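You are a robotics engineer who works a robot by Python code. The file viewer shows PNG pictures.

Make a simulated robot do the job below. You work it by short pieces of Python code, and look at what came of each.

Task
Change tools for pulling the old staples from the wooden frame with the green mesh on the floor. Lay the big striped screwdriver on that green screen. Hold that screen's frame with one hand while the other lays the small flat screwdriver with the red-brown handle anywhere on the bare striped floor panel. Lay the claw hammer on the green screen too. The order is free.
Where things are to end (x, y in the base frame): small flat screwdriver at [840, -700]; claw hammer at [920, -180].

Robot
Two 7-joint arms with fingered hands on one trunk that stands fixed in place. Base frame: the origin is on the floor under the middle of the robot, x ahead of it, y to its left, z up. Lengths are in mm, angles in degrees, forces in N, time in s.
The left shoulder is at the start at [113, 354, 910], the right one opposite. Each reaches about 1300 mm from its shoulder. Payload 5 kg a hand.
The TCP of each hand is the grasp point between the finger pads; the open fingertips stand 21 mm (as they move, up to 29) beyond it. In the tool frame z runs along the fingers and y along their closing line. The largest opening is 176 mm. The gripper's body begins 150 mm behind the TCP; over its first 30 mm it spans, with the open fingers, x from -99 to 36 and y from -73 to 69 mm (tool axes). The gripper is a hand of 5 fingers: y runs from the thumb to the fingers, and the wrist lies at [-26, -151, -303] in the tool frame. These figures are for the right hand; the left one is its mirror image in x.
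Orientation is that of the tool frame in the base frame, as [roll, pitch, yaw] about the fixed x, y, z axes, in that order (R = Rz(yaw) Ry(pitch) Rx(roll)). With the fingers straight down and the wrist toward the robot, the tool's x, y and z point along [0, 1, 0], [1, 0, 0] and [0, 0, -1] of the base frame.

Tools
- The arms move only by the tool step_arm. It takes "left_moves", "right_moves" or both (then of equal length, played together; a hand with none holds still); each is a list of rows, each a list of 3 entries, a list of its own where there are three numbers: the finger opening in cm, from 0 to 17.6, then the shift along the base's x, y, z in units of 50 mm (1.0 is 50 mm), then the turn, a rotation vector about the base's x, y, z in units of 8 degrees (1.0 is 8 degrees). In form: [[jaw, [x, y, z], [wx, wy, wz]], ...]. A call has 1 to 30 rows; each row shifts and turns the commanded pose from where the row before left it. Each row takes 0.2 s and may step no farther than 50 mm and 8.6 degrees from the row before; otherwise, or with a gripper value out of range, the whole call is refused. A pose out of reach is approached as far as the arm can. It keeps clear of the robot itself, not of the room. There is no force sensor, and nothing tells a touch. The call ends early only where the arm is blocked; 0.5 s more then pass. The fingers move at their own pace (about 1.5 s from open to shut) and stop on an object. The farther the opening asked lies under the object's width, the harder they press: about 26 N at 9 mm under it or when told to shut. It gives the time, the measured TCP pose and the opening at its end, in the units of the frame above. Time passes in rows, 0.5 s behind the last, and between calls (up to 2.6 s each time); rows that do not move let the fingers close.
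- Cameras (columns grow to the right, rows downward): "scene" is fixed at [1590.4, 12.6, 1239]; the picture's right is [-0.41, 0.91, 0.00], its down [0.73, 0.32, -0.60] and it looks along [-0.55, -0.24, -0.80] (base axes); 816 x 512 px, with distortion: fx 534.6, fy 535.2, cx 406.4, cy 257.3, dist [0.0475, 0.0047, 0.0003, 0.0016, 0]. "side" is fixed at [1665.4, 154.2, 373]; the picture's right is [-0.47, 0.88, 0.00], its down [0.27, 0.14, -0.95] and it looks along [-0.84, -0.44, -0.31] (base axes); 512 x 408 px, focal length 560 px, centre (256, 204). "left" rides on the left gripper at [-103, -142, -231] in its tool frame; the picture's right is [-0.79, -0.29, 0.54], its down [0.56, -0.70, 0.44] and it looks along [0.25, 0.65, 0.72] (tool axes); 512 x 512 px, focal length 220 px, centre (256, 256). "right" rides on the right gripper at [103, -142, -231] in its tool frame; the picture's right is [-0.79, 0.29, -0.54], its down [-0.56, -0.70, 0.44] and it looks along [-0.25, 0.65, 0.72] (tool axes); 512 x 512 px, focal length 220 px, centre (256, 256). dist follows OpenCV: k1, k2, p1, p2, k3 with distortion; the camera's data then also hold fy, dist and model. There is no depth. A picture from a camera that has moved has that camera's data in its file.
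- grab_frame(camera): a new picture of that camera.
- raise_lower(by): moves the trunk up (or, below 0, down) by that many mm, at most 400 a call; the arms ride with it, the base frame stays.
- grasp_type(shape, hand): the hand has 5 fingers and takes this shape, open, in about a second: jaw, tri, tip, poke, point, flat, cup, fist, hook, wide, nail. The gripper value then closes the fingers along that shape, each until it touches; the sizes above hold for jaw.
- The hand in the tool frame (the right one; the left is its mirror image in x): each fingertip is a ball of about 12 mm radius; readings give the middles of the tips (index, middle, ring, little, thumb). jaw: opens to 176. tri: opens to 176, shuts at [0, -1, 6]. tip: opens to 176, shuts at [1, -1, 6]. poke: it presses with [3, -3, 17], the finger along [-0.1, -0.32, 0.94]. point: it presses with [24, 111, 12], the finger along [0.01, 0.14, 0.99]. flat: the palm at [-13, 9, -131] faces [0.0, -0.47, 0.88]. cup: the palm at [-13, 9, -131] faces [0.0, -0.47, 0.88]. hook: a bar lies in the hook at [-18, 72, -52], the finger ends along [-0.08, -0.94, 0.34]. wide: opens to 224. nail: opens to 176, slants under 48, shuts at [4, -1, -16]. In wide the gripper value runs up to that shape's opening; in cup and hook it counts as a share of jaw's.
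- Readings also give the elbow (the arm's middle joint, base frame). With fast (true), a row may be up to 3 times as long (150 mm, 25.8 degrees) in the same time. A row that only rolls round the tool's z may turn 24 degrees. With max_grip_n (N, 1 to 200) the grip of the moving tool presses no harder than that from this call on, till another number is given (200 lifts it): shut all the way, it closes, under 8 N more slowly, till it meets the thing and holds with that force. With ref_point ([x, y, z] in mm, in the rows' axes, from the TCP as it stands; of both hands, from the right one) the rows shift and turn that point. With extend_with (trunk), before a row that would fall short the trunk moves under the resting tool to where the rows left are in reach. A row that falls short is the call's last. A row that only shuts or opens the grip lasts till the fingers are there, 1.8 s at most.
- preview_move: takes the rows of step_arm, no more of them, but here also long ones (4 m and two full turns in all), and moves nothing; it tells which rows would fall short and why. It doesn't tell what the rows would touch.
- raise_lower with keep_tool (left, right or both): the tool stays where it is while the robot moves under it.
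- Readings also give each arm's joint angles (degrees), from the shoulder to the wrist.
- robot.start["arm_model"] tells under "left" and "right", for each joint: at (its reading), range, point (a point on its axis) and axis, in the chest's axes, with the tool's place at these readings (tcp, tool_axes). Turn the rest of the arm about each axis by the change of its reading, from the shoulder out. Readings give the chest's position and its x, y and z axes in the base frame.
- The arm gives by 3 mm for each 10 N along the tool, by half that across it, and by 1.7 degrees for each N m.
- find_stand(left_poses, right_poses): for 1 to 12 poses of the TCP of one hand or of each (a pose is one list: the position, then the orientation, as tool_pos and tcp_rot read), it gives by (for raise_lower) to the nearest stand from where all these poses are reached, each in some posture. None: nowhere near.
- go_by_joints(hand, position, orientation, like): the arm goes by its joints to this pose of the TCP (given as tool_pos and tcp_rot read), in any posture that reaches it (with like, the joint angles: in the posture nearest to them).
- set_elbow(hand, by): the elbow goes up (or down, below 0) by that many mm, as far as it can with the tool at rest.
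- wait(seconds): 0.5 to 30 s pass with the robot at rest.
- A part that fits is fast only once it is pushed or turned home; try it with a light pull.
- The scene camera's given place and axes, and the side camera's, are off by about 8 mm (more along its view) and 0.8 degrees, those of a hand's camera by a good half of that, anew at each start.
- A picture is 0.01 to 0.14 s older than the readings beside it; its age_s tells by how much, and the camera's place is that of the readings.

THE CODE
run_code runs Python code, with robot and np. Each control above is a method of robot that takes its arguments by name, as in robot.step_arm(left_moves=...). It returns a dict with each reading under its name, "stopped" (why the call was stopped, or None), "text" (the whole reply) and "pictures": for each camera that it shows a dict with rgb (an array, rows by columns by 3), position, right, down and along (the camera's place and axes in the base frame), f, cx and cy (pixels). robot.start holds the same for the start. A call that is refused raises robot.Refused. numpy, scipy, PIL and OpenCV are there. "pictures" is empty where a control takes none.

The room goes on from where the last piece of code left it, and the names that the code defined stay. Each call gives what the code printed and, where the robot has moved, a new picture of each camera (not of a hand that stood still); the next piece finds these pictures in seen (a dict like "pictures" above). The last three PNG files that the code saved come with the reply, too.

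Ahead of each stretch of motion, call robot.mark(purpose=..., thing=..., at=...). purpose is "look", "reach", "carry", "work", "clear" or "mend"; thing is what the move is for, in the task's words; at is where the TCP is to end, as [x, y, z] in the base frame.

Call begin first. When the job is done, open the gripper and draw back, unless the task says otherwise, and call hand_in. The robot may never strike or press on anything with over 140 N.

Request:
begin()

```text
The code runs in /workdir/runs/start0.
clock: 0.0
left_tool_pos: [556.8, -49.9, 190.7]
left_tcp_rot: [-179.8, 0.1, 90.1]
left_finger_gap: 175.7
left_shape: jaw
left_fingertips: [[-10.6, 100.1, 5.9], [19.3, 99.8, 6.8], [47.8, 101.7, -0.2], [75.1, 98.1, -32.7], [-0.3, -101.6, 4.1]]
left_joint angles: [21.0, 1.5, -53.0, 107.6, -29.4, -82.1, 51.0]
left_elbow: [127.4, 337.4, 413.3]
right_tool_pos: [507.1, -572.5, 246.3]
right_tcp_rot: [-179.9, 0.0, 90.1]
right_finger_gap: 175.1
right_shape: jaw
right_fingertips: [[11.0, 99.9, 6.1], [-19.1, 100.3, 7.2], [-48.1, 100.9, 0.3], [-75.0, 97.2, -32.3], [0.2, -100.1, 4.5]]
right_joint angles: [-22.5, 52.9, 10.3, 127.5, 23.9, -45.1, 34.4]
right_elbow: [-67.3, -753.4, 672.9]
trunk travel left (down, up): [-75.0, 726.0]
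chest position: [107.1, -0.1, 914.3]
chest axes: [[0.923, 0.0001, -0.3849], [0.0, 1.0, 0.0001], [0.3849, -0.0001, 0.923]]
at 0 s; pictures: scene, right, left, side
```

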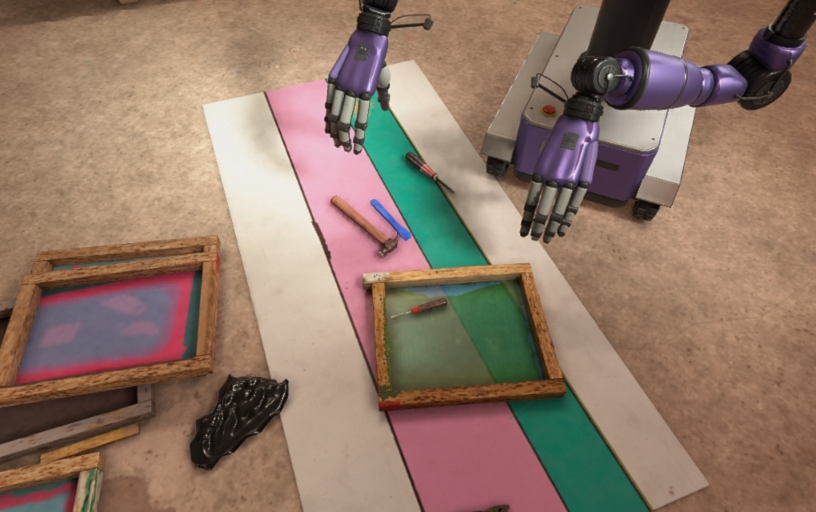

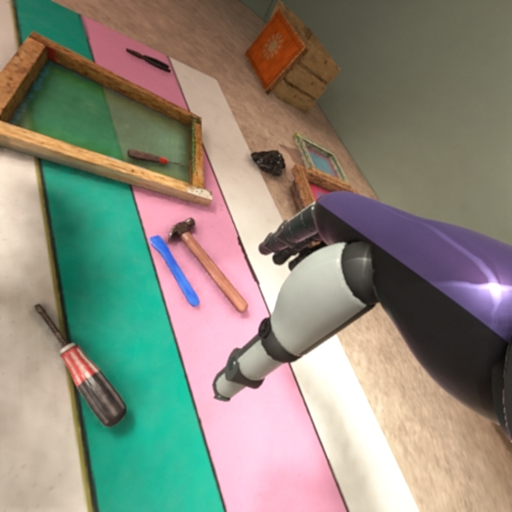

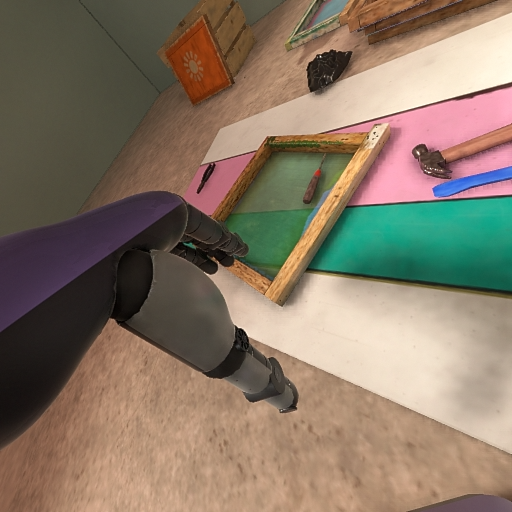

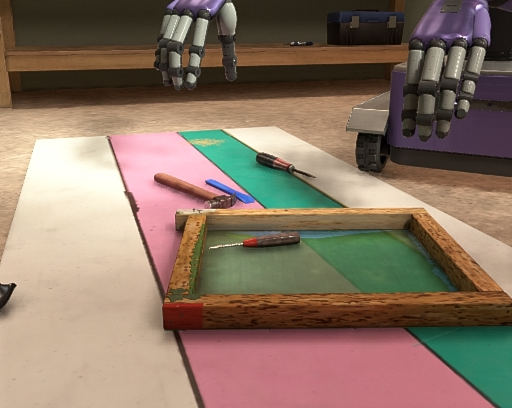

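```python
import cv2, os, json
from PIL import Image
S=robot.start
print(S.keys())
for k,v in S.items():
    if k not in('pictures','text'): print(k,v)
for k,p in S['pictures'].items():
    print(k,{a:(b if a!='rgb' else b.shape) for a,b in p.items()})
P0=S['pictures']
def crop(p,x0,y0,x1,y1,s,name,grid=True):
    im=p['rgb'][y0:y1,x0:x1]
    im=cv2.resize(im,None,fx=s,fy=s,interpolation=cv2.INTER_CUBIC).copy()
    if grid:
        st=20 if s>=4 else 50
        for x in range((x0+st-1)//st*st,x1,st):
            X=int((x-x0+0.5)*s); cv2.line(im,(X,0),(X,10),(255,255,0),1); cv2.putText(im,str(x),(X+2,20),0,0.4,(255,255,0),1)
        for y in range((y0+st-1)//st*st,y1,st):
            Y=int((y-y0+0.5)*s); cv2.line(im,(0,Y),(10,Y),(255,255,0),1); cv2.putText(im,str(y),(12,Y+4),0,0.4,(255,255,0),1)
    Image.fromarray(im).save(name)
crop(P0['scene'],300,130,480,280,6,'a.png')
crop(P0['scene'],350,245,580,420,5,'b.png')
crop(P0['side'],140,130,400,340,4,'c.png')
```

```text
dict_keys(['stopped', 'text', 'clock', 'left_tool_pos', 'left_tcp_rot', 'left_finger_gap', 'left_shape', 'left_fingertips', 'left_joint angles', 'left_elbow', 'right_tool_pos', 'right_tcp_rot', 'right_finger_gap', 'right_shape', 'right_fingertips', 'right_joint angles', 'right_elbow', 'trunk travel left (down, up)', 'chest position', 'chest axes', 'pictures', 'arm_model'])
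stopped None
clock 0.0
left_tool_pos [556.8, -49.9, 190.7]
left_tcp_rot [-179.8, 0.1, 90.1]
left_finger_gap 175.7
left_shape jaw
left_fingertips [[-10.6, 100.1, 5.9], [19.3, 99.8, 6.8], [47.8, 101.7, -0.2], [75.1, 98.1, -32.7], [-0.3, -101.6, 4.1]]
left_joint angles [21.0, 1.5, -53.0, 107.6, -29.4, -82.1, 51.0]
left_elbow [127.4, 337.4, 413.3]
right_tool_pos [507.1, -572.5, 246.3]
right_tcp_rot [-179.9, 0.0, 90.1]
right_finger_gap 175.1
right_shape jaw
right_fingertips [[11.0, 99.9, 6.1], [-19.1, 100.3, 7.2], [-48.1, 100.9, 0.3], [-75.0, 97.2, -32.3], [0.2, -100.1, 4.5]]
right_joint angles [-22.5, 52.9, 10.3, 127.5, 23.9, -45.1, 34.4]
right_elbow [-67.3, -753.4, 672.9]
trunk travel left (down, up) [-75.0, 726.0]
chest position [107.1, -0.1, 914.3]
chest axes [[0.923, 0.0001, -0.3849], [0.0, 1.0, 0.0001], [0.3849, -0.0001, 0.923]]
arm_model {'left': {'at': [20.96, 1.52, -52.99, 107.6, -29.38, -82.09, 50.96], 'range': [[-66.0, 170.0], [-23.0, 147.0], [-147.0, 147.0], [2.0, 144.0], [-164.0, 164.0], [-115.0, 115.0], [-172.0, 172.0]], 'point': [[7.4, 268.5, -3.2], [7.4, 354.2, -3.2], [62.9, 358.2, -142.2], [213.3, 338.1, -459.1], [295.7, 216.8, -419.4], [429.9, -24.2, -270.6], [477.7, -24.2, -297.8]], 'axis': [[0.0, -1.0, 0.0001], [0.9287, 0.0, 0.3708], [-0.3707, -0.0264, 0.9284], [-0.7358, -0.6017, -0.3109], [-0.4282, 0.7689, -0.4747], [-0.3838, -0.6303, -0.6748], [-0.8693, 0.0, 0.4943]], 'slides': [False, False, False, False, False, False, False], 'tcp': [688.3, -50.5, -488.6], 'tool_axes': [[-0.0003, 1.0, -0.0006], [0.9179, 0.0005, 0.3968], [0.3968, -0.0004, -0.9179]]}, 'right': {'at': [-22.46, 52.94, 10.34, 127.52, 23.86, -45.1, 34.36], 'range': [[-66.0, 170.0], [-23.0, 147.0], [-147.0, 147.0], [2.0, 144.0], [-164.0, 164.0], [-115.0, 115.0], [-172.0, 172.0]], 'point': [[7.4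, -268.3, -3.1], [7.4, -354.0, -3.1], [-25.9, -473.5, -87.0], [-68.1, -756.4, -291.1], [80.2, -723.1, -289.2], [363.0, -597.7, -239.4], [410.8, -597.7, -266.6]], 'axis': [[0.0, -1.0, 0.0001], [-0.9294, 0.0001, 0.369], [-0.2224, -0.798, -0.56], [0.1228, -0.5928, 0.7959], [0.9026, 0.4001, 0.1587], [0.2792, -0.8248, 0.4916], [0.8692, -0.0005, -0.4944]], 'slides': [False, False, False, False, False, False, False], 'tcp': [621.4, -571.7, -457.5], 'tool_axes': [[-0.0002, 1.0, -0.0013], [0.918, 0.0007, 0.3967], [0.3967, -0.0011, -0.918]]}}
scene {'position': array([1590.4,   12.6, 1239. ]), 'right': array([-0.4057,  0.914 ,  0.    ]), 'down': array([ 0.732 ,  0.3249, -0.5989]), 'along': array([-0.5474, -0.243 , -0.8008]), 'f': 534.6, 'cx': 406.4, 'cy': 257.3, 'fy': 535.2, 'dist': array([0.0475, 0.0047, 0.0003, 0.0016, 0.    ]), 'model': 'radial', 'age_s': 0.064, 'rgb': (512, 816, 3)}
right {'position': array([ 365.6, -469. ,  478.2]), 'right': array([ 0.2883, -0.7912,  0.5393]), 'down': array([-0.7026, -0.5575, -0.4423]), 'along': array([ 0.6506, -0.2515, -0.7167]), 'f': 219.6, 'cx': 256.0, 'cy': 256.0, 'age_s': 0.032, 'rgb': (512, 512, 3)}
left {'position': array([ 415.3, -151.9,  424.3]), 'right': array([-0.2878, -0.7918, -0.5389]), 'down': array([-0.7029,  0.5568, -0.4426]), 'along': array([ 0.6504,  0.2514, -0.7168]), 'f': 219.6, 'cx': 256.0, 'cy': 256.0, 'age_s': 0.03, 'rgb': (512, 512, 3)}
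side {'position': array([1665.4,  154.2,  373. ]), 'right': array([-0.4658,  0.8849,  0.    ]), 'down': array([ 0.2726,  0.1435, -0.9514]), 'along': array([-0.8419, -0.4431, -0.3081]), 'f': 560.5, 'cx': 256.0, 'cy': 204.0, 'age_s': 0.086, 'rgb': (408, 512, 3)}
at 0 s; pictures: a.png, b.png, c.png
```

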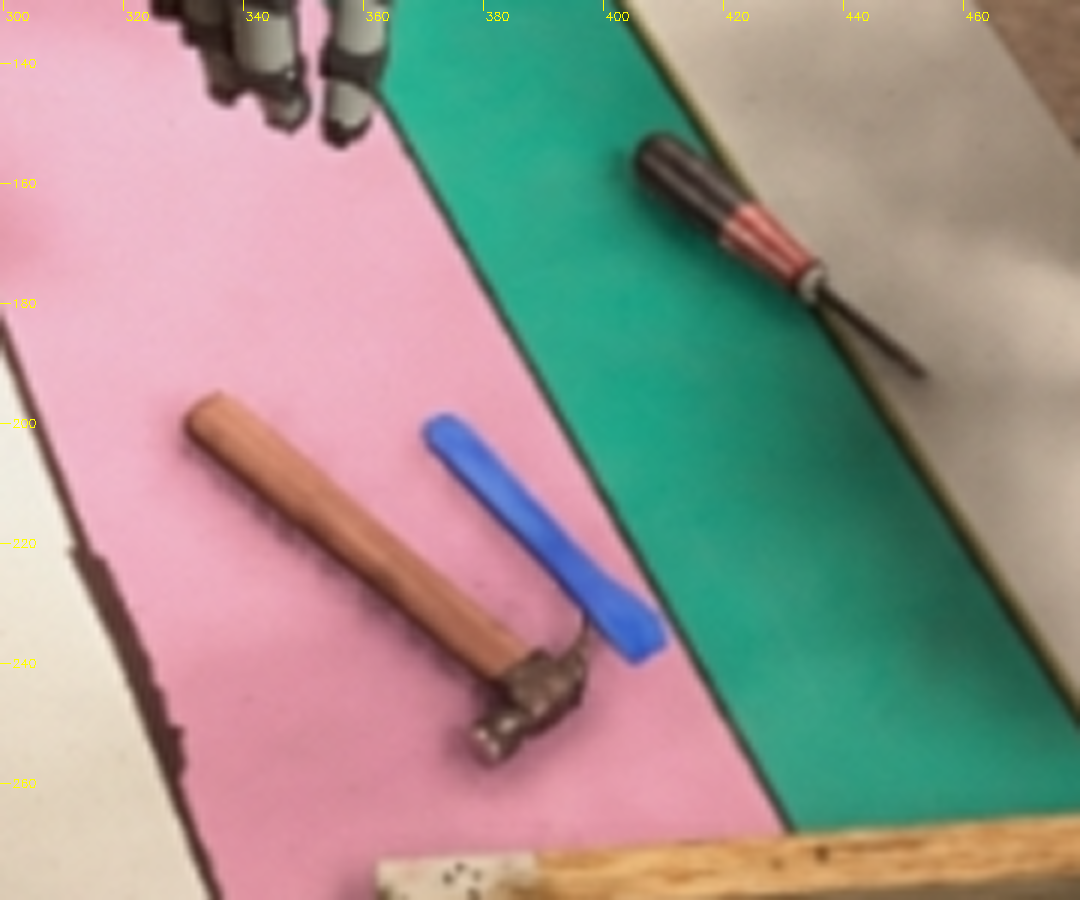

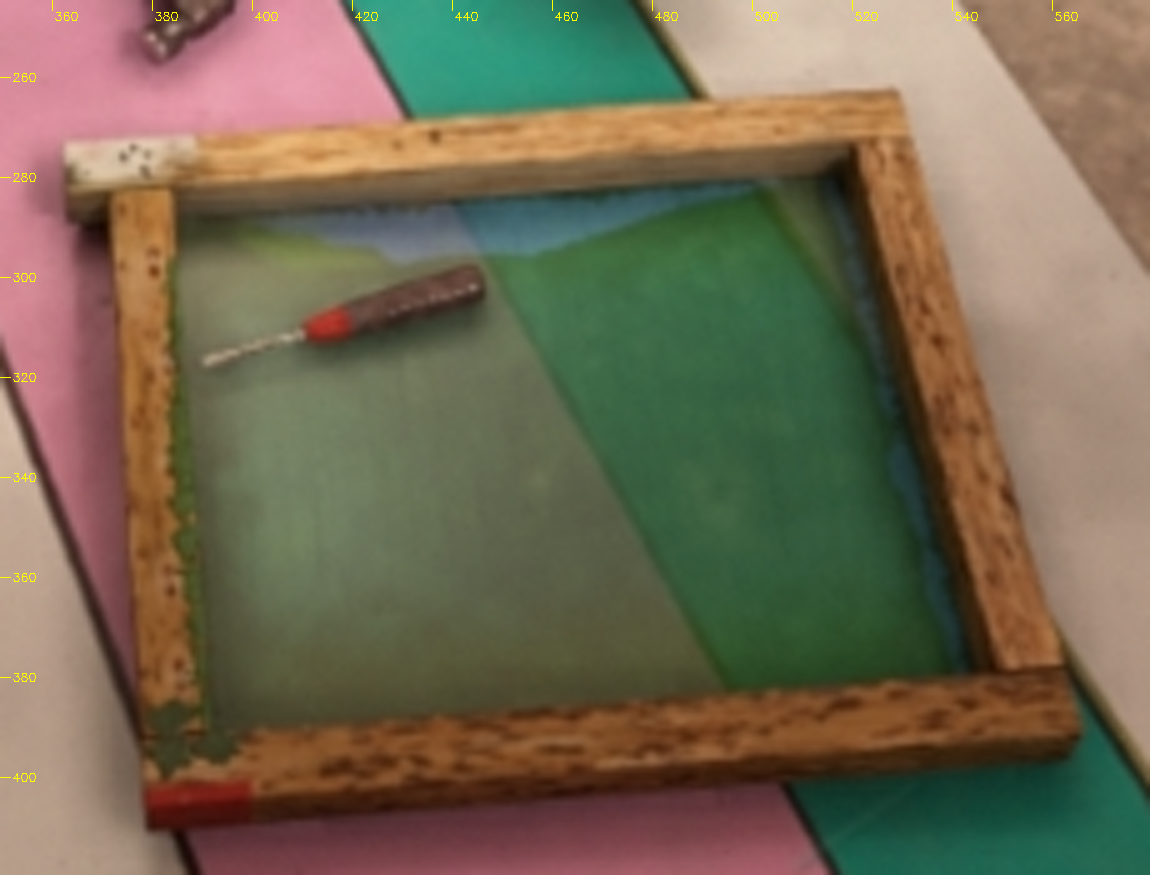

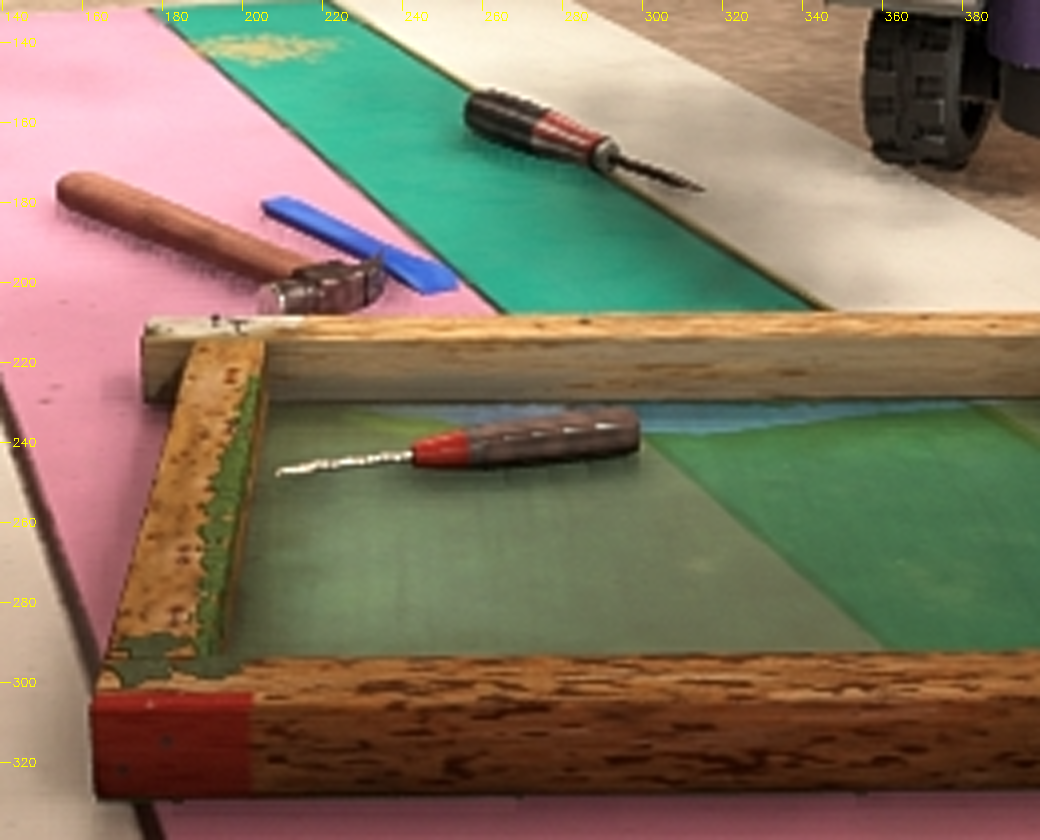

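```python
crop(P0['right'],0,200,270,440,4,'a.png')
crop(P0['right'],0,20,240,220,5,'b.png')
crop(P0['left'],200,110,512,320,4,'c.png')
```

```text
at 0 s; pictures: a.png, b.png, c.png
```

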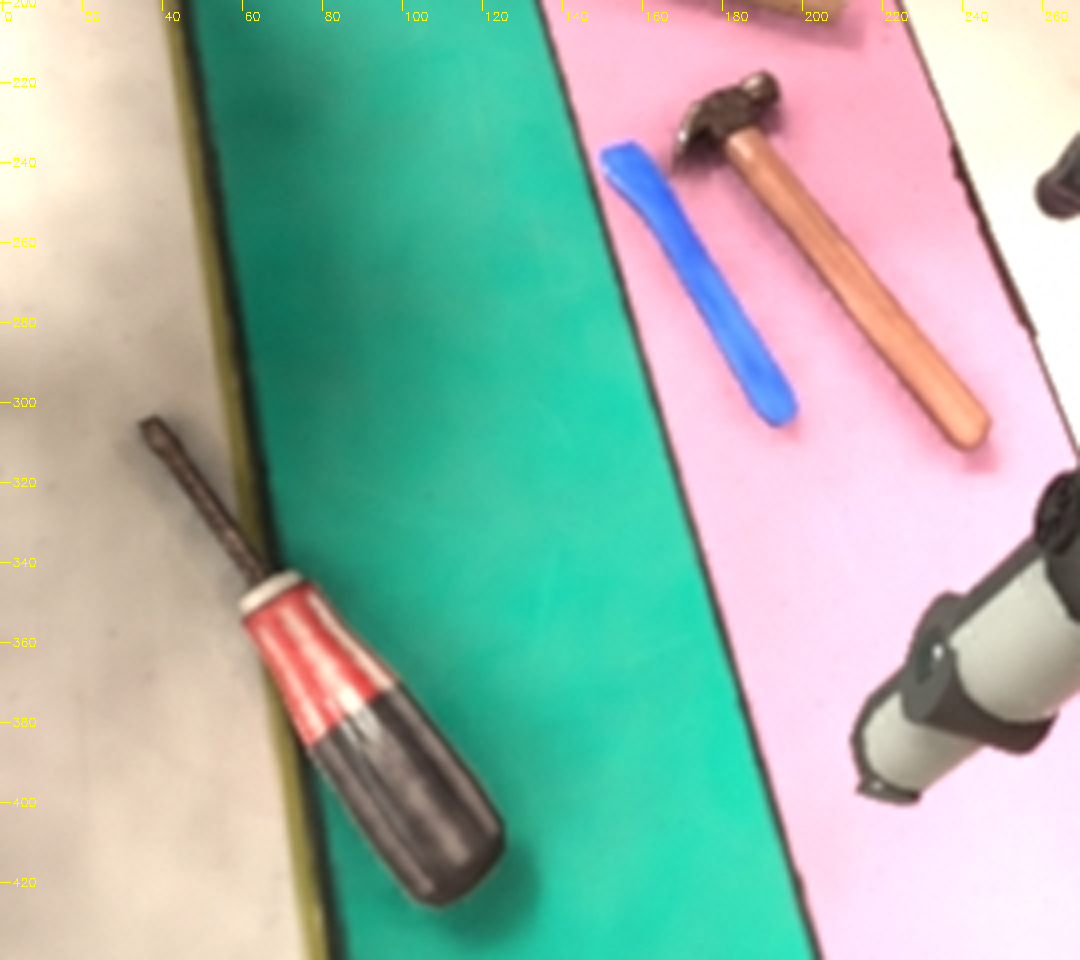

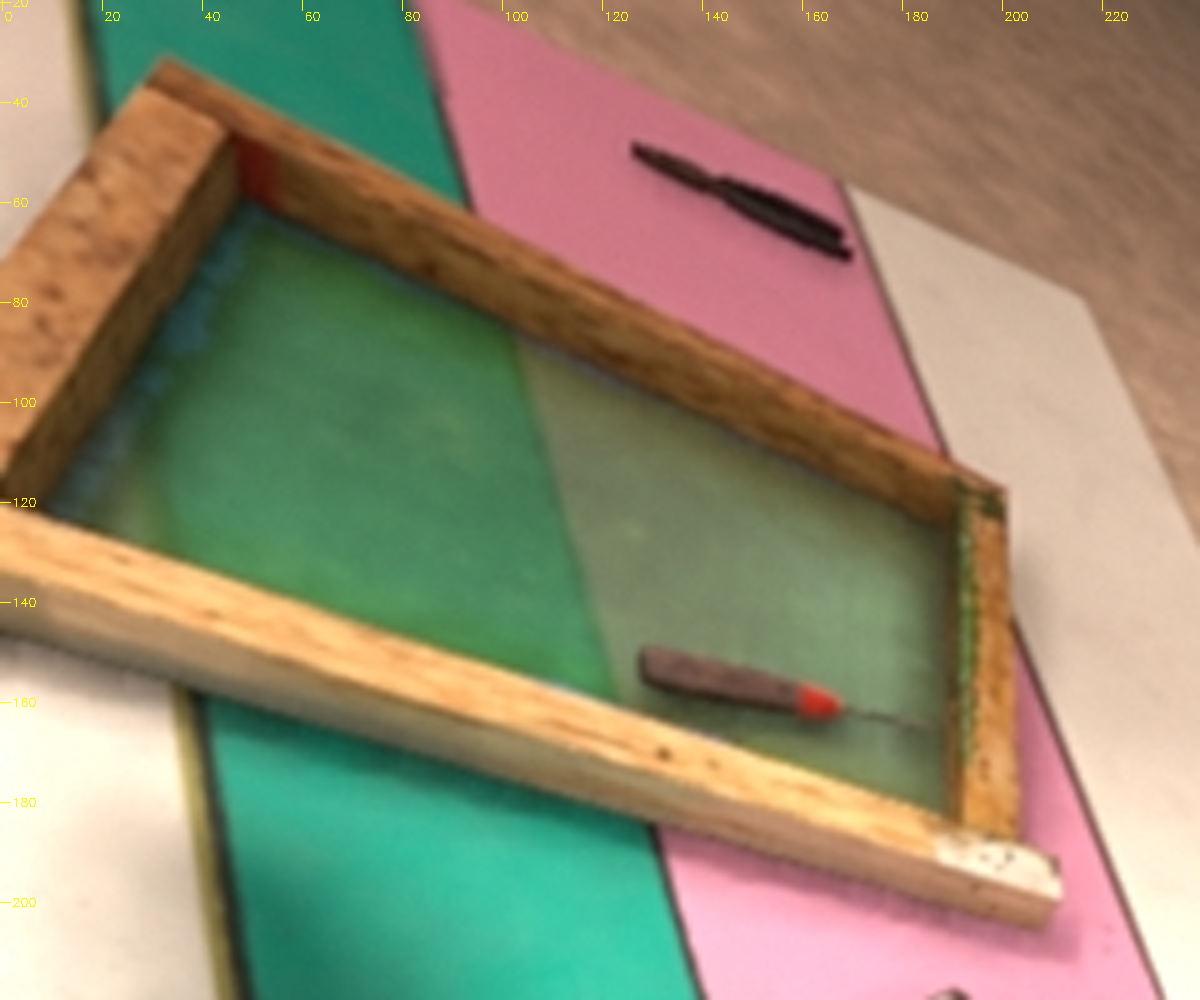

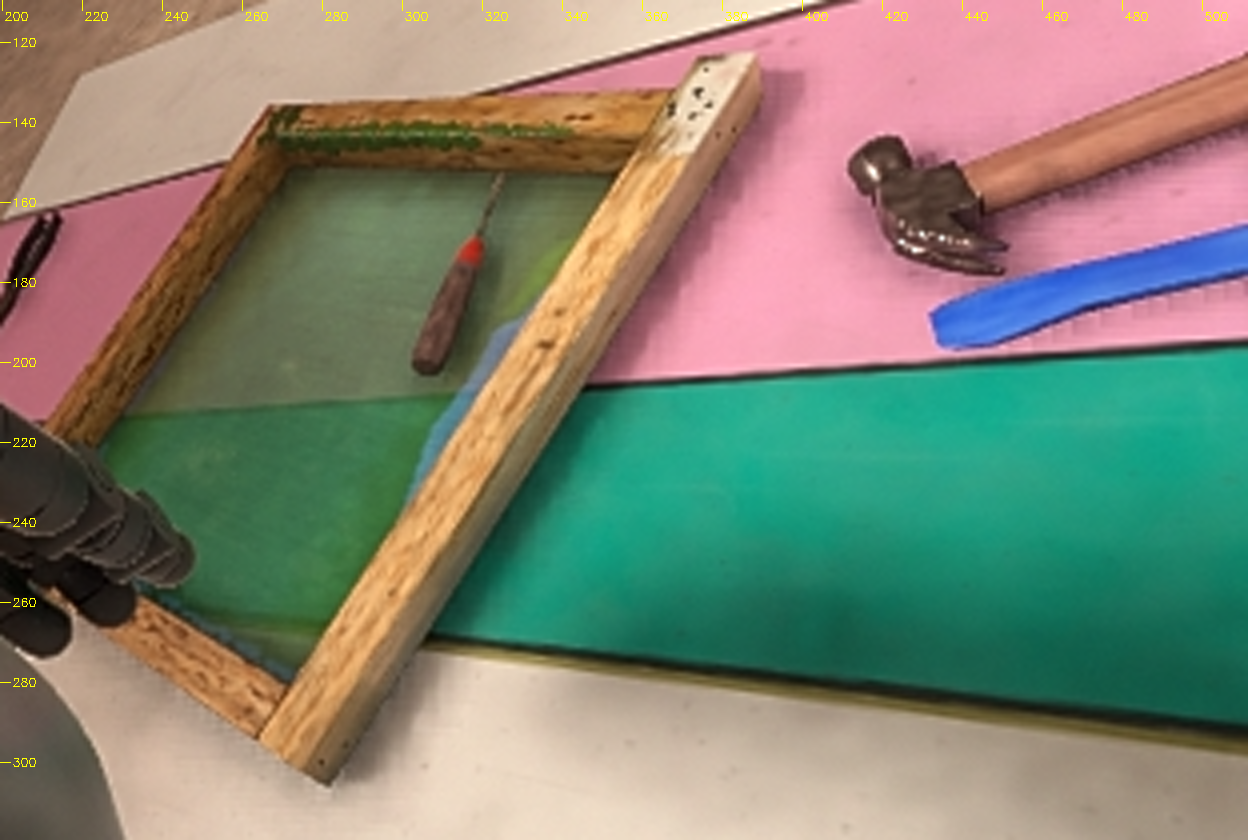

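```python
from scipy.spatial.transform import Rotation as Rot
from scipy.optimize import least_squares
def cam(p):
    R=np.array([p['right'],p['down'],p['along']],float)
    U,_,Vt=np.linalg.svd(R); R=U@Vt
    K=np.array([[p['f'],0,p['cx']],[0,p.get('fy',p['f']),p['cy']],[0,0,1.]])
    return dict(R=R,C=np.array(p['position'],float),K=K,d=np.array(p.get('dist',np.zeros(5)),float))
def proj(c,X):
    X=np.atleast_2d(np.array(X,float))
    Xc=(X-c['C'])@c['R'].T
    uv,_=cv2.projectPoints(Xc,np.zeros(3),np.zeros(3),c['K'],c['d'])
    return uv.reshape(-1,2)
def ray(c,uv):
    n=cv2.undistortPoints(np.array(uv,float).reshape(1,1,2),c['K'],c['d']).ravel()
    d=c['R'].T@np.array([n[0],n[1],1]); return d/np.linalg.norm(d)
def onz(c,uv,z):
    d=ray(c,uv); return c['C']+d*(z-c['C'][2])/d[2]
def tri(obs,cams):
    A=np.zeros((3,3));b=np.zeros(3)
    for k,uv in obs.items():
        d=ray(cams[k],uv);M=np.eye(3)-np.outer(d,d);A+=M;b+=M@cams[k]['C']
    return np.linalg.solve(A,b)
def cp(x0,y0,s): return lambda X,Y:(X/s+x0-0.5,Y/s+y0-0.5)
sa=cp(300,130,6); sb=cp(350,245,5); sc=cp(140,130,4); ra=cp(0,200,4); rb=cp(0,20,5); lc=cp(200,110,4)
C0={k:cam(p) for k,p in P0.items()}
obs={
'fr_white_out':{'scene':sb(65,143),'side':sc(146,318),'right':rb(1062,897),'left':lc(755,52)},
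'fr_white_in':{'scene':sb(66,191),'side':sc(141,337),'right':rb(1057,858),'left':lc(697,57)},
'fr_red_top':{'scene':sb(145,787),'side':sc(91,697),'right':rb(1007,487),'left':lc(269,105)},
'fr_near_out':{'scene':sb(898,90),'side':(423.5,208),'left':lc(315,782)},
'fr_far_r':{'scene':sb(1081,733),'right':rb(165,57)},
'knot':{'scene':sb(435,135),'side':sc(583,322),'right':rb(664,753),'left':lc(545,344)},
'ss_tip':{'scene':sb(203,362),'side':sc(276,472),'right':rb(937,726),'left':lc(501,174)},
'ss_neck':{'scene':sb(305,333),'side':sc(413,455),'right':rb(842,708),'left':lc(477,237)},
'ss_red':{'scene':sb(349,321),'side':sc(468,447),'right':rb(801,699),'left':lc(467,262)},
'ss_end':{'scene':sb(484,282),'side':sc(640,430),'right':rb(641,665),'left':lc(425,366)},
'bs_tip':{'scene':sa(926,378),'side':sc(704,189),'right':ra(148,420)},
'bs_neck':{'scene':sa(815,285),'side':sc(607,156),'right':ra(268,591)},
'bs_end':{'scene':sa(648,150),'side':sc(474,110),'right':ra(463,868)},
'h_end':{'scene':sa(200,408),'side':sc(66,188),'right':ra(975,438)},
'h_neck':{'scene':sa(517,668),'right':ra(738,140),'left':lc(972,188)},
'h_face':{'scene':sa(488,748),'side':sc(268,298),'right':ra(765,82),'left':lc(872,155)},
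'blue_end':{'scene':sa(433,420),'side':sc(272,202),'right':ra(785,420)},
'blue_a':{'scene':sa(636,663),'side':sc(425,294),'right':ra(635,143),'left':lc(931,314)},
'blue_b':{'scene':sa(665,642),'side':sc(457,287),'right':ra(601,151),'left':lc(941,346)},
'pan_far':{'right':rb(1083,298),'left':lc(80,73)},
}
names=list(obs)
X0=np.array([tri(obs[n],C0) for n in names])
ck=['scene','side','right','left']
sig={'scene':(8,0.8),'side':(8,0.8),'right':(4.5,0.45),'left':(4.5,0.45)}
def adj(c,v):
    c=dict(c); c['C']=c['C']+v[:3]; c['R']=c['R']@Rot.from_rotvec(np.radians(v[3:])).as_matrix().T; return c
def res(v):
    r=[];cs={k:adj(C0[k],v[6*i:6*i+6]) for i,k in enumerate(ck)}
    for i,k in enumerate(ck):
        r+=list(v[6*i:6*i+3]/sig[k][0]*1.5)+list(v[6*i+3:6*i+6]/sig[k][1]*1.5)
    X=v[24:].reshape(-1,3)
    for n,x in zip(names,X):
        for k,uv in obs[n].items(): r+=list((proj(cs[k],x)[0]-uv)/0.7)
    return np.array(r)
sol=least_squares(res,np.r_[np.zeros(24),X0.ravel()],loss='soft_l1')
CA={k:adj(C0[k],sol.x[6*i:6*i+6]) for i,k in enumerate(ck)}
print(sol.x[:24].reshape(4,6).round(2))
XA=dict(zip(names,sol.x[24:].reshape(-1,3)))
for n,x0 in zip(names,X0):
    print(n,x0.round(0),XA[n].round(1),{k:(proj(CA[k],XA[n])[0]-uv).round(1).tolist() for k,uv in obs[n].items()})
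```

```text
[[-0.31  0.12  1.47  0.54  0.45  0.1 ]
 [-1.29  2.19 -0.85  0.03 -0.38 -0.34]
 [-2.9   0.87  4.91  0.15 -0.39  0.26]
 [ 5.09 -1.76 -6.77 -0.12  0.63 -0.24]]
fr_white_out [ 862. -437.   37.] [ 856.5 -431.4   36.4] {'scene': [-0.0, 0.1], 'side': [-0.0, -0.1], 'right': [-0.1, 0.1], 'left': [-0.0, 0.0]}
fr_white_in [ 889. -421.   37.] [ 883.1 -415.5   36.9] {'scene': [0.5, -0.3], 'side': [-0.1, 0.4], 'right': [0.2, -0.3], 'left': [0.1, -0.2]}
fr_red_top [1177. -232.   41.] [1171.2 -229.4   40. ] {'scene': [0.2, 0.6], 'side': [0.5, -0.0], 'right': [0.8, 0.2], 'left': [0.7, -1.0]}
fr_near_out [631. -29.  33.] [623.  -25.2  29.6] {'scene': [-0.2, -0.6], 'side': [0.7, 0.2], 'left': [0.2, -0.4]}
fr_far_r [967. 153.  25.] [961.3 160.4  37.8] {'scene': [0.3, -0.1], 'right': [0.2, 0.1]}
knot [ 774. -252.   37.] [ 769.  -247.    36.7] {'scene': [-0.0, 0.7], 'side': [0.6, -0.3], 'right': [0.1, 0.3], 'left': [0.2, -0.3]}
ss_tip [ 945. -314.   14.] [ 939.4 -309.1   13.2] {'scene': [-0.0, 0.4], 'side': [0.1, -0.1], 'right': [-0.3, 0.1], 'left': [0.2, -0.2]}
ss_neck [ 906. -272.   15.] [ 899.8 -267.6   14. ] {'scene': [-0.1, -0.2], 'side': [-0.7, -0.1], 'right': [-0.4, -0.2], 'left': [-0.1, 0.6]}
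ss_red [ 890. -255.   16.] [ 883.5 -250.5   14.8] {'scene': [-0.6, -0.4], 'side': [-0.9, -0.0], 'right': [-0.6, -0.3], 'left': [-0.4, 1.4]}
ss_end [ 837. -197.   15.] [ 831.5 -192.5   14.7] {'scene': [-0.3, 0.0], 'side': [-0.2, -0.1], 'right': [-0.1, -0.2], 'left': [-0.0, 0.4]}
bs_tip [ 443. -327.   11.] [ 438.2 -319.9    8.3] {'scene': [0.1, -0.2], 'side': [-0.5, 0.2], 'right': [-0.2, -0.1]}
bs_neck [ 409. -405.   16.] [ 403.5 -397.9   12.2] {'scene': [0.0, 0.1], 'side': [0.1, -0.0], 'right': [0.1, 0.0]}
bs_end [ 357. -525.   22.] [ 350.1 -518.7   17.7] {'scene': [0.5, 0.3], 'side': [0.6, -0.1], 'right': [0.5, 0.1]}
h_end [ 626. -662.   13.] [ 623.1 -654.3   13.3] {'scene': [0.1, 0.3], 'side': [0.3, -0.0], 'right': [0.4, 0.1]}
h_neck [ 718. -437.    9.] [ 711.2 -430.9   16. ] {'scene': [-0.3, -0.4], 'right': [0.1, -0.1], 'left': [-0.1, 0.3]}
h_face [ 767. -428.   18.] [ 761.8 -422.8   18.4] {'scene': [-0.4, -0.8], 'side': [0.9, 0.5], 'right': [0.6, 0.1], 'left': [-0.3, -0.1]}
blue_end [ 576. -551.    7.] [ 572.8 -543.6    6.3] {'scene': [0.3, -0.0], 'side': [-0.7, -0.1], 'right': [-0.3, -0.0]}
blue_a [ 680. -389.    2.] [ 675.2 -382.9    2.1] {'scene': [-0.2, 0.0], 'side': [-0.3, -0.0], 'right': [-0.9, 0.0], 'left': [-0.0, -0.2]}
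blue_b [ 662. -379.    3.] [ 657.8 -373.2    2.7] {'scene': [0.3, 0.3], 'side': [-0.4, -0.2], 'right': [-0.4, 0.2], 'left': [-0.0, -0.2]}
pan_far [1640.  -92.   -3.] [1602.9  -98.4    7.3] {'right': [0.3, -0.5], 'left': [0.5, 0.3]}
at 0 s; pictures: none, as the robot has not moved
```

```python
def ortho(c,rgb,z,xr,yr,s,name=None,marks=[],step=100):
    # picture: up = +x, left = +y
    xs=np.arange(xr[1],xr[0],-1/s); ys=np.arange(yr[1],yr[0],-1/s)
    XX,YY=np.meshgrid(xs,ys,indexing='ij')
    Pw=np.stack([XX,YY,np.full_like(XX,z)],-1).reshape(-1,3)
    Xc=(Pw-c['C'])@c['R'].T
    x=Xc[:,0]/Xc[:,2];y=Xc[:,1]/Xc[:,2];r2=x*x+y*y;d=c['d']
    k=1+d[0]*r2+d[1]*r2*r2
    xd=x*k+2*d[2]*x*y+d[3]*(r2+2*x*x); yd=y*k+d[2]*(r2+2*y*y)+2*d[3]*x*y
    u=c['K'][0,0]*xd+c['K'][0,2]; v=c['K'][1,1]*yd+c['K'][1,2]
    u[Xc[:,2]<=0]=-10
    im=cv2.remap(rgb,u.reshape(XX.shape).astype('f4'),v.reshape(XX.shape).astype('f4'),cv2.INTER_CUBIC).copy()
    ov=im.copy()
    for gx in range(int(np.ceil(xr[0]/step)*step),xr[1],step):
        Y=int((xr[1]-gx)*s);cv2.line(ov,(0,Y),(im.shape[1],Y),(255,255,0),1);cv2.putText(im,str(gx),(2,Y-2),0,0.45,(0,0,255),1);cv2.putText(ov,str(gx),(2,Y-2),0,0.45,(0,0,255),1)
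    for gy in range(int(np.ceil(yr[0]/step)*step),yr[1],step):
        X=int((yr[1]-gy)*s);cv2.line(ov,(X,0),(X,im.shape[0]),(255,255,0),1);cv2.putText(im,str(gy),(X+2,12),0,0.45,(0,0,255),1);cv2.putText(ov,str(gy),(X+2,12),0,0.45,(0,0,255),1)
    im=cv2.addWeighted(im,0.65,ov,0.35,0)
    for m in marks:
        r=int(m[2]*s) if len(m)>2 else 4
        cv2.circle(im,(int((yr[1]-m[1])*s),int((xr[1]-m[0])*s)),r,(255,0,0),1)
    if name: Image.fromarray(im).save(name)
    return im
ortho(CA['scene'],P0['scene']['rgb'],10,(200,1350),(-1000,400),0.9,'a.png',[(840,-700,8),(920,-180,8)])
ortho(CA['right'],P0['right']['rgb'],15,(280,850),(-750,-280),2,'b.png',step=50)
ortho(CA['left'],P0['left']['rgb'],15,(600,1200),(-500,150),1.8,'c.png',step=50)
for n,uv in {'in_nl':sb(852,143),'in_nr':sb(174,187),'in_fl':sb(995,672),'in_fr':sb(208,730),'out_nr':sb(110,190),'out_nl':sb(898,90),'out_fl':sb(1081,733),'out_fl2':sb(1060,665)}.items():
    print(n,onz(CA['scene'],uv,37).round(1))
```

```text
in_nl [676.3 -36.6  37. ]
in_nr [ 858.  -364.1   37. ]
in_fl [948.3 115.3  37. ]
in_fr [1131.6 -216.    37. ]
out_nr [ 874.2 -394.9   37. ]
out_nl [630.6 -23.8  37. ]
out_fl [961.4 159.9  37. ]
out_fl2 [931.8 142.7  37. ]
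at 0 s; pictures: a.png, b.png, c.png
```

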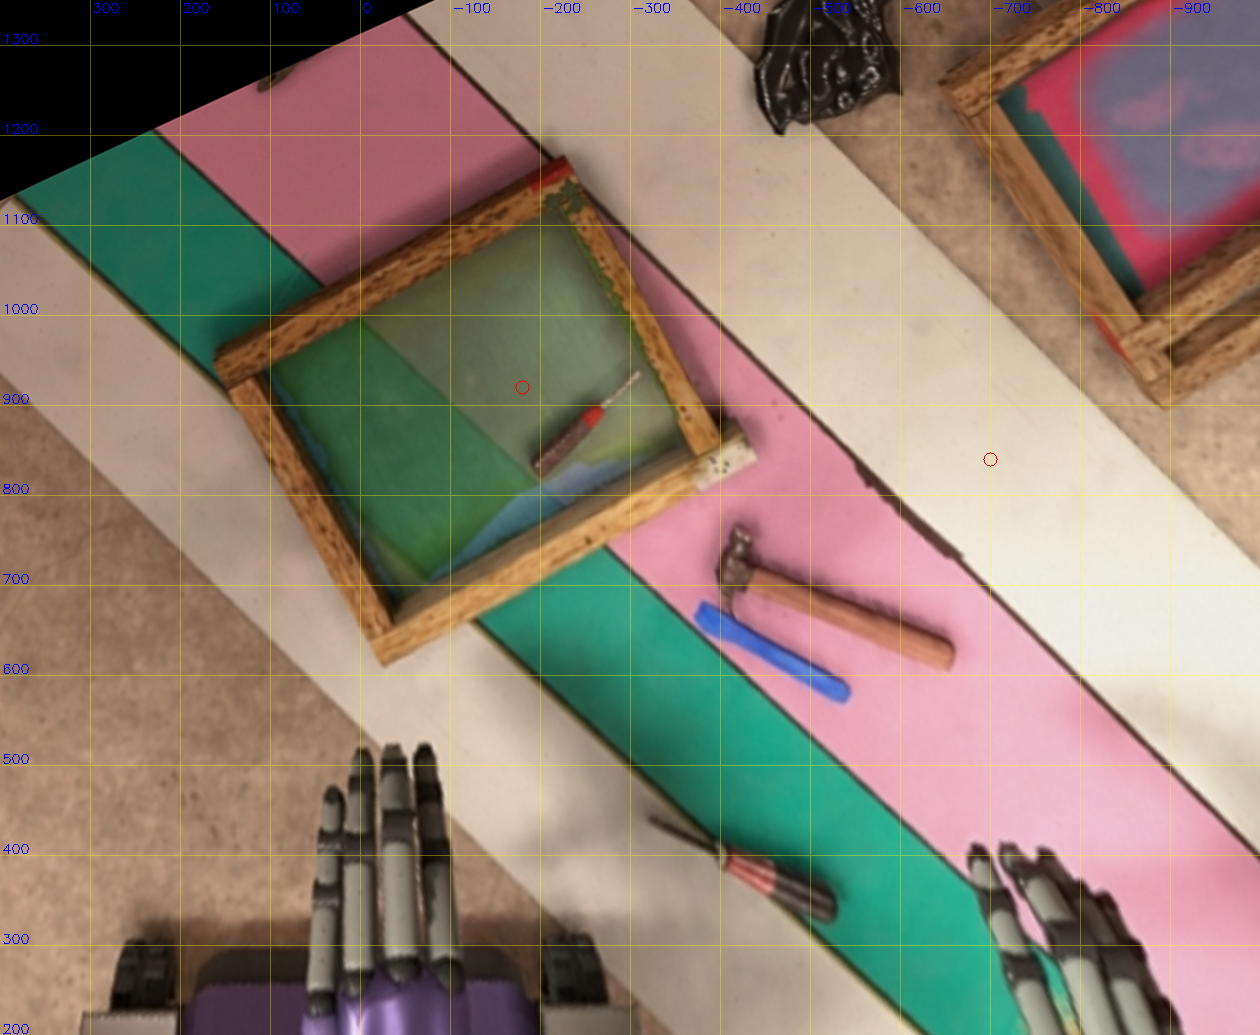

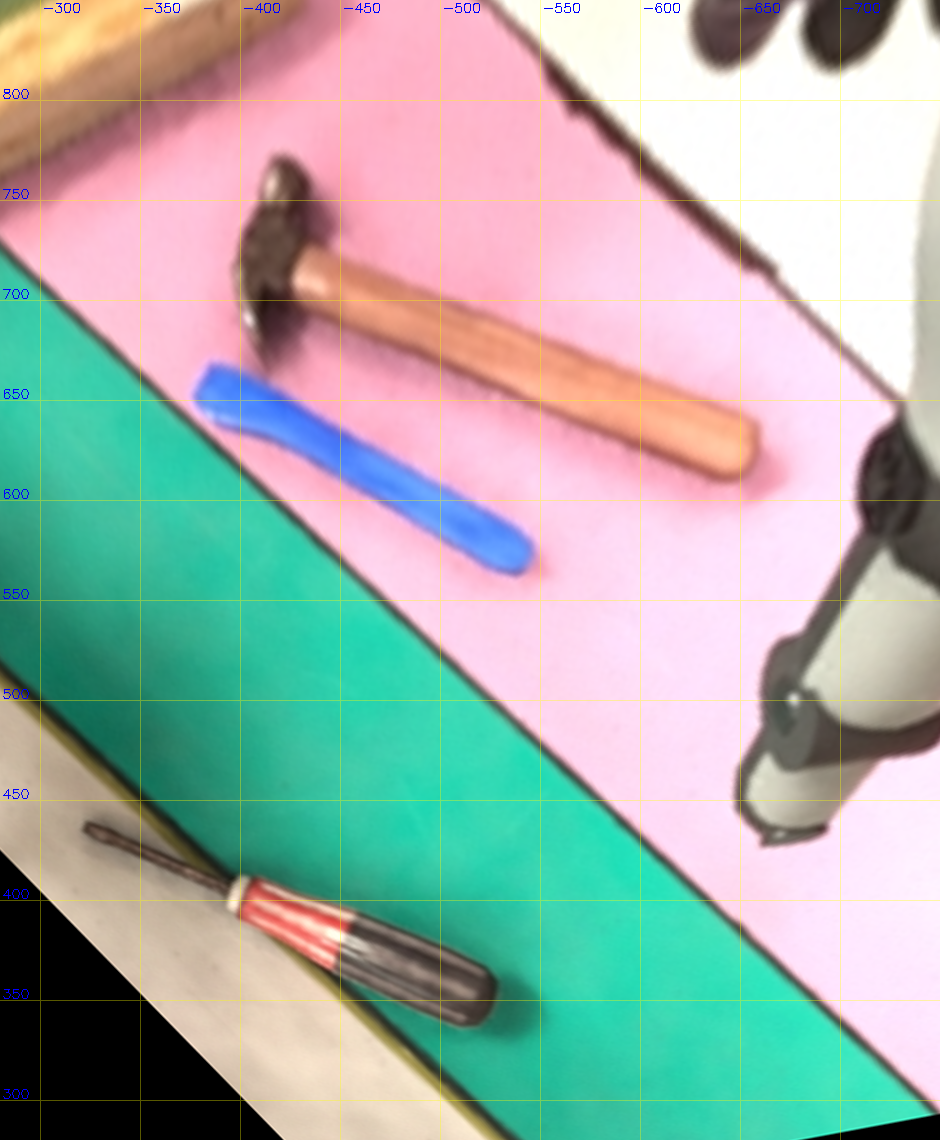

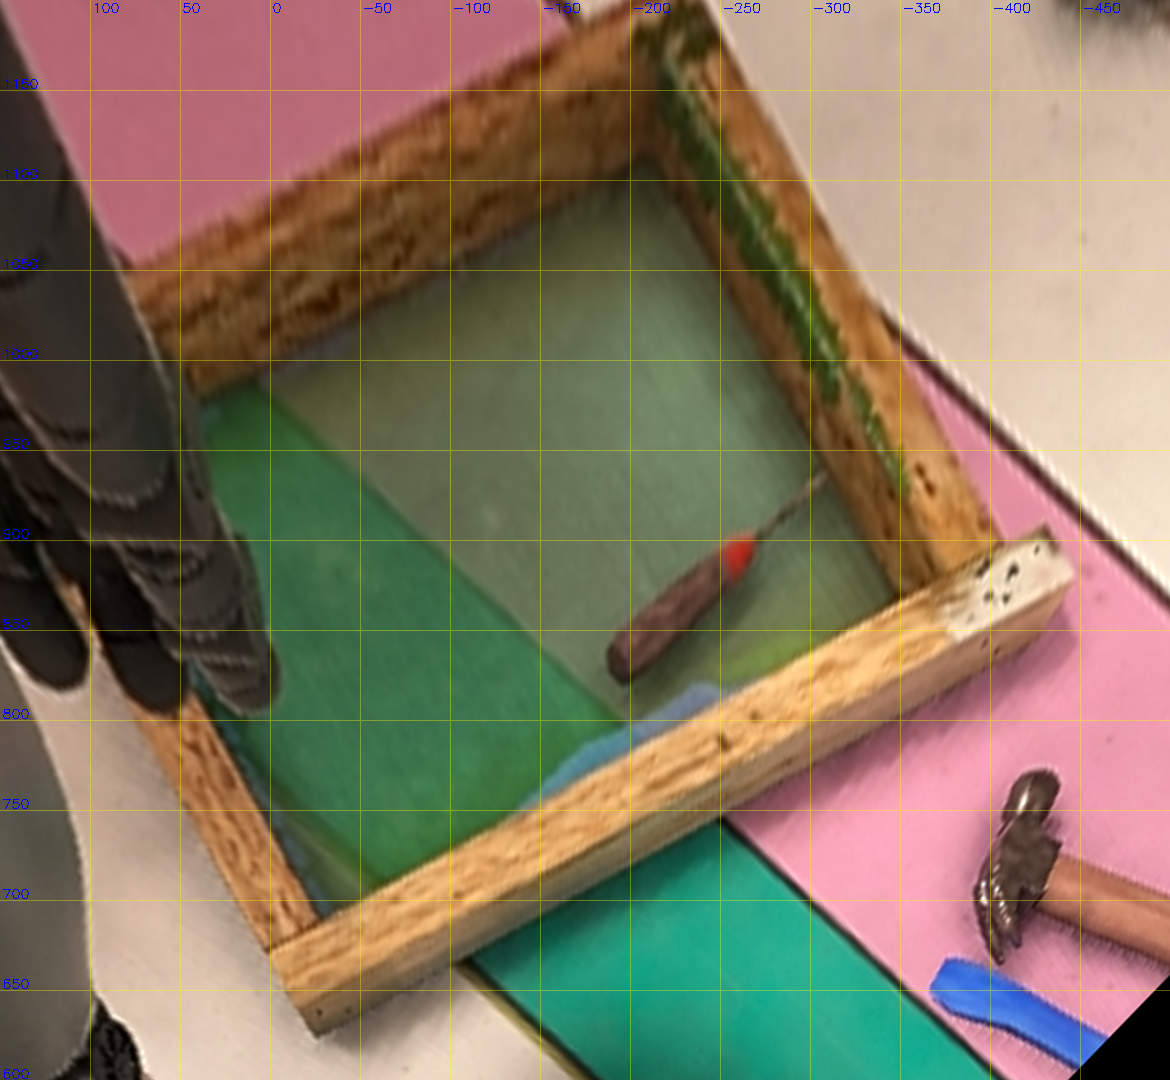

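```python
def Rdown(yaw): return Rot.from_euler('xyz',[180,0,yaw],degrees=True)
ST=dict(S)
def pose(h,st=None):
    st=st or ST
    return np.array(st[h+'_tool_pos'],float),Rot.from_euler('xyz',st[h+'_tcp_rot'],degrees=True)
def show(r):
    global ST
    ST={**ST,**r}
    print('t',r.get('clock'),'stopped',r.get('stopped'))
    for h in('left','right'):
        if h+'_tool_pos' in r: print(h,r[h+'_tool_pos'],r[h+'_tcp_rot'],'gap',r[h+'_finger_gap'],'tips',r[h+'_fingertips'],'elbow',r[h+'_elbow'],'j',r[h+'_joint angles'])
    print('chest',r.get('chest position'))
O=np.array([676.,-37]);U=np.array([0.485,-0.8745]);V=np.array([0.8745,0.485])
def fr(u,v): return O+u*U+v*V
def tofr(p): d=np.array(p[:2])-O; return np.array([d@U,d@V])
def dirv(a): return np.array([np.cos(np.radians(a)),np.sin(np.radians(a))])
bs_g=XA['bs_end'][:2]+68*dirv(66); bs_p=fr(104,113)
ss_g=XA['ss_end'][:2]+45*dirv(-47.5); ss_p=np.array([840,-700])+25*dirv(100)
h_g=XA['h_end'][:2]+200*dirv(68.5); h_p=np.array([920,-180])+40*dirv(72)
l_g=fr(-16.5,110)
print(bs_g,bs_p,ss_g,ss_p,h_g,h_p,l_g)
RP=[[*bs_g,22,180,0,66],[*bs_p,24,180,0,52],[*ss_g,24,180,0,132.5],[*ss_p,22,180,0,100],[*h_g,22,180,0,68.5],[*h_p,24,180,0,72]]
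LP=[[*l_g,28,180,0,29]]
RP=[[float(a) for a in p] for p in RP];LP=[[float(a) for a in p] for p in LP]
for p in RP: print(p,robot.find_stand(right_poses=[p])['text'])
print(robot.find_stand(left_poses=LP,right_poses=RP)['text'])
def longrows(h,poses,jaw=6):
    p,R=pose(h);rows=[]
    for q in poses:
        R2=Rot.from_euler('xyz',q[3:],degrees=True)
        rows.append([jaw,((np.array(q[:3])-p)/50).tolist(),(np.degrees((R2*R.inv()).as_rotvec())/8).tolist()]);p=np.array(q[:3]);R=R2
    return rows
print(robot.preview_move(right_moves=longrows('right',RP[:1]))['text'])
print(robot.preview_move(left_moves=longrows('left',[[690,290,170,180,0,40]]+LP))['text'])
```

```text
[ 377.78475777 -456.54860701] [825.2585 -73.143 ] [ 861.86902374 -225.6963206 ] [ 835.65879556 -675.37980617] [ 696.41837289 -468.24616355] [ 932.36067977 -141.95773935] [764.1925   30.77925]
[377.78475777123236, -456.5486070058063, 22.0, 180.0, 0.0, 66.0] by: 0.0
[825.2585, -73.143, 24.0, 180.0, 0.0, 52.0] by: None
[861.8690237364707, -225.6963205977258, 24.0, 180.0, 0.0, 132.5] by: 0.0
[835.6587955583267, -675.3798061746947, 22.0, 180.0, 0.0, 100.0] by: 0.0
[696.4183728937269, -468.2461635486941, 22.0, 180.0, 0.0, 68.5] by: 0.0
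[932.360679774998, -141.95773934819385, 24.0, 180.0, 0.0, 72.0] by: None
by: None
every row is in reach
right fingertips at the last pose, as now bent (base frame): [[474.0, -487.0, 17.0], [462.0, -514.0, 17.0], [451.0, -541.0, 24.0], [437.0, -564.0, 56.0], [286.0, -415.0, 19.0]]
every row is in reach
left fingertips at the last pose, as now bent (base frame): [[803.0, -63.0, 24.0], [829.0, -48.0, 23.0], [855.0, -35.0, 30.0], [877.0, -19.0, 62.0], [715.0, 119.0, 25.0]]
at 0 s; pictures: scene, side
```

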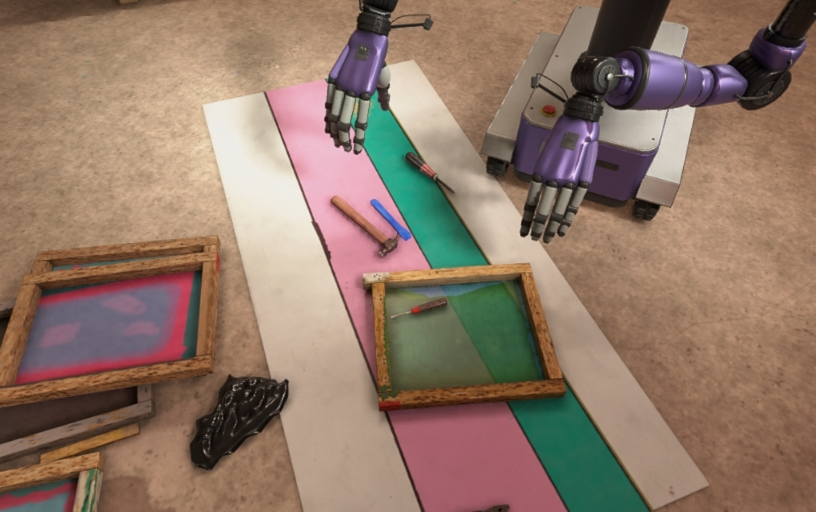

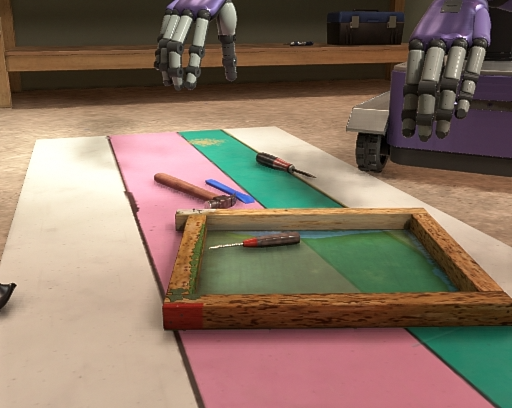

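```python
print(robot.preview_move(right_moves=longrows('right',[RP[0],[700,-300,120,180,0,72],RP[5]]))['text'])
print(robot.preview_move(right_moves=longrows('right',[RP[0],[700,-300,120,180,0,60],RP[1]]))['text'])
for yaw in (66,72,80,90,100,110,119,130):
    a=np.array([920,-180])+40*dirv(yaw)
    print(yaw,'hammer',robot.find_stand(right_poses=[[float(a[0]),float(a[1]),24,180,0,yaw]])['text'],'| big',robot.find_stand(right_poses=[[825,-73,24,180,0,yaw]])['text'])
AM=S['arm_model']
for h in AM:
    pts=np.array(AM[h]['point']);print(h,np.linalg.norm(pts[3]-pts[1]),np.linalg.norm(pts[5]-pts[3]),np.linalg.norm(pts[6]-pts[5]))
```

```text
right hand would fall short: row 2, 3 (row 2: the arm would meet the robot's body; short by 369.0 mm and 6.0 degrees; another posture of the arm reaches the last pose; with extend_with the robot looks for a place from which the rows are in reach)
right fingertips at the last pose, as now bent (base frame): [[1031.0, -162.0, 19.0], [1022.0, -191.0, 19.0], [1014.0, -218.0, 26.0], [1003.0, -243.0, 58.0], [837.0, -110.0, 21.0]]
right hand would fall short: row 2, 3 (row 2: the arm would meet the robot's body; short by 371.0 mm and 6.0 degrees; the last pose is in reach with the trunk moved by -50.0 mm; with extend_with the robot looks for a place from which the rows are in reach)
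right fingertips at the last pose, as now bent (base frame): [[911.0, -126.0, 19.0], [893.0, -149.0, 19.0], [876.0, -173.0, 26.0], [857.0, -192.0, 58.0], [746.0, -10.0, 21.0]]
66 hammer by: None | big by: None
72 hammer by: None | big by: None
80 hammer by: 0.0 | big by: None
90 hammer by: 0.0 | big by: 0.0
100 hammer by: 0.0 | big by: 0.0
110 hammer by: 0.0 | big by: 0.0
119 hammer by: 0.0 | big by: 0.0
130 hammer by: 0.0 | big by: 0.0
left 500.4985814165711 462.2868157323979 54.9970908321522
right 500.5696854584784 462.28323568998263 54.997090832152224
at 0 s; pictures: scene, side
```

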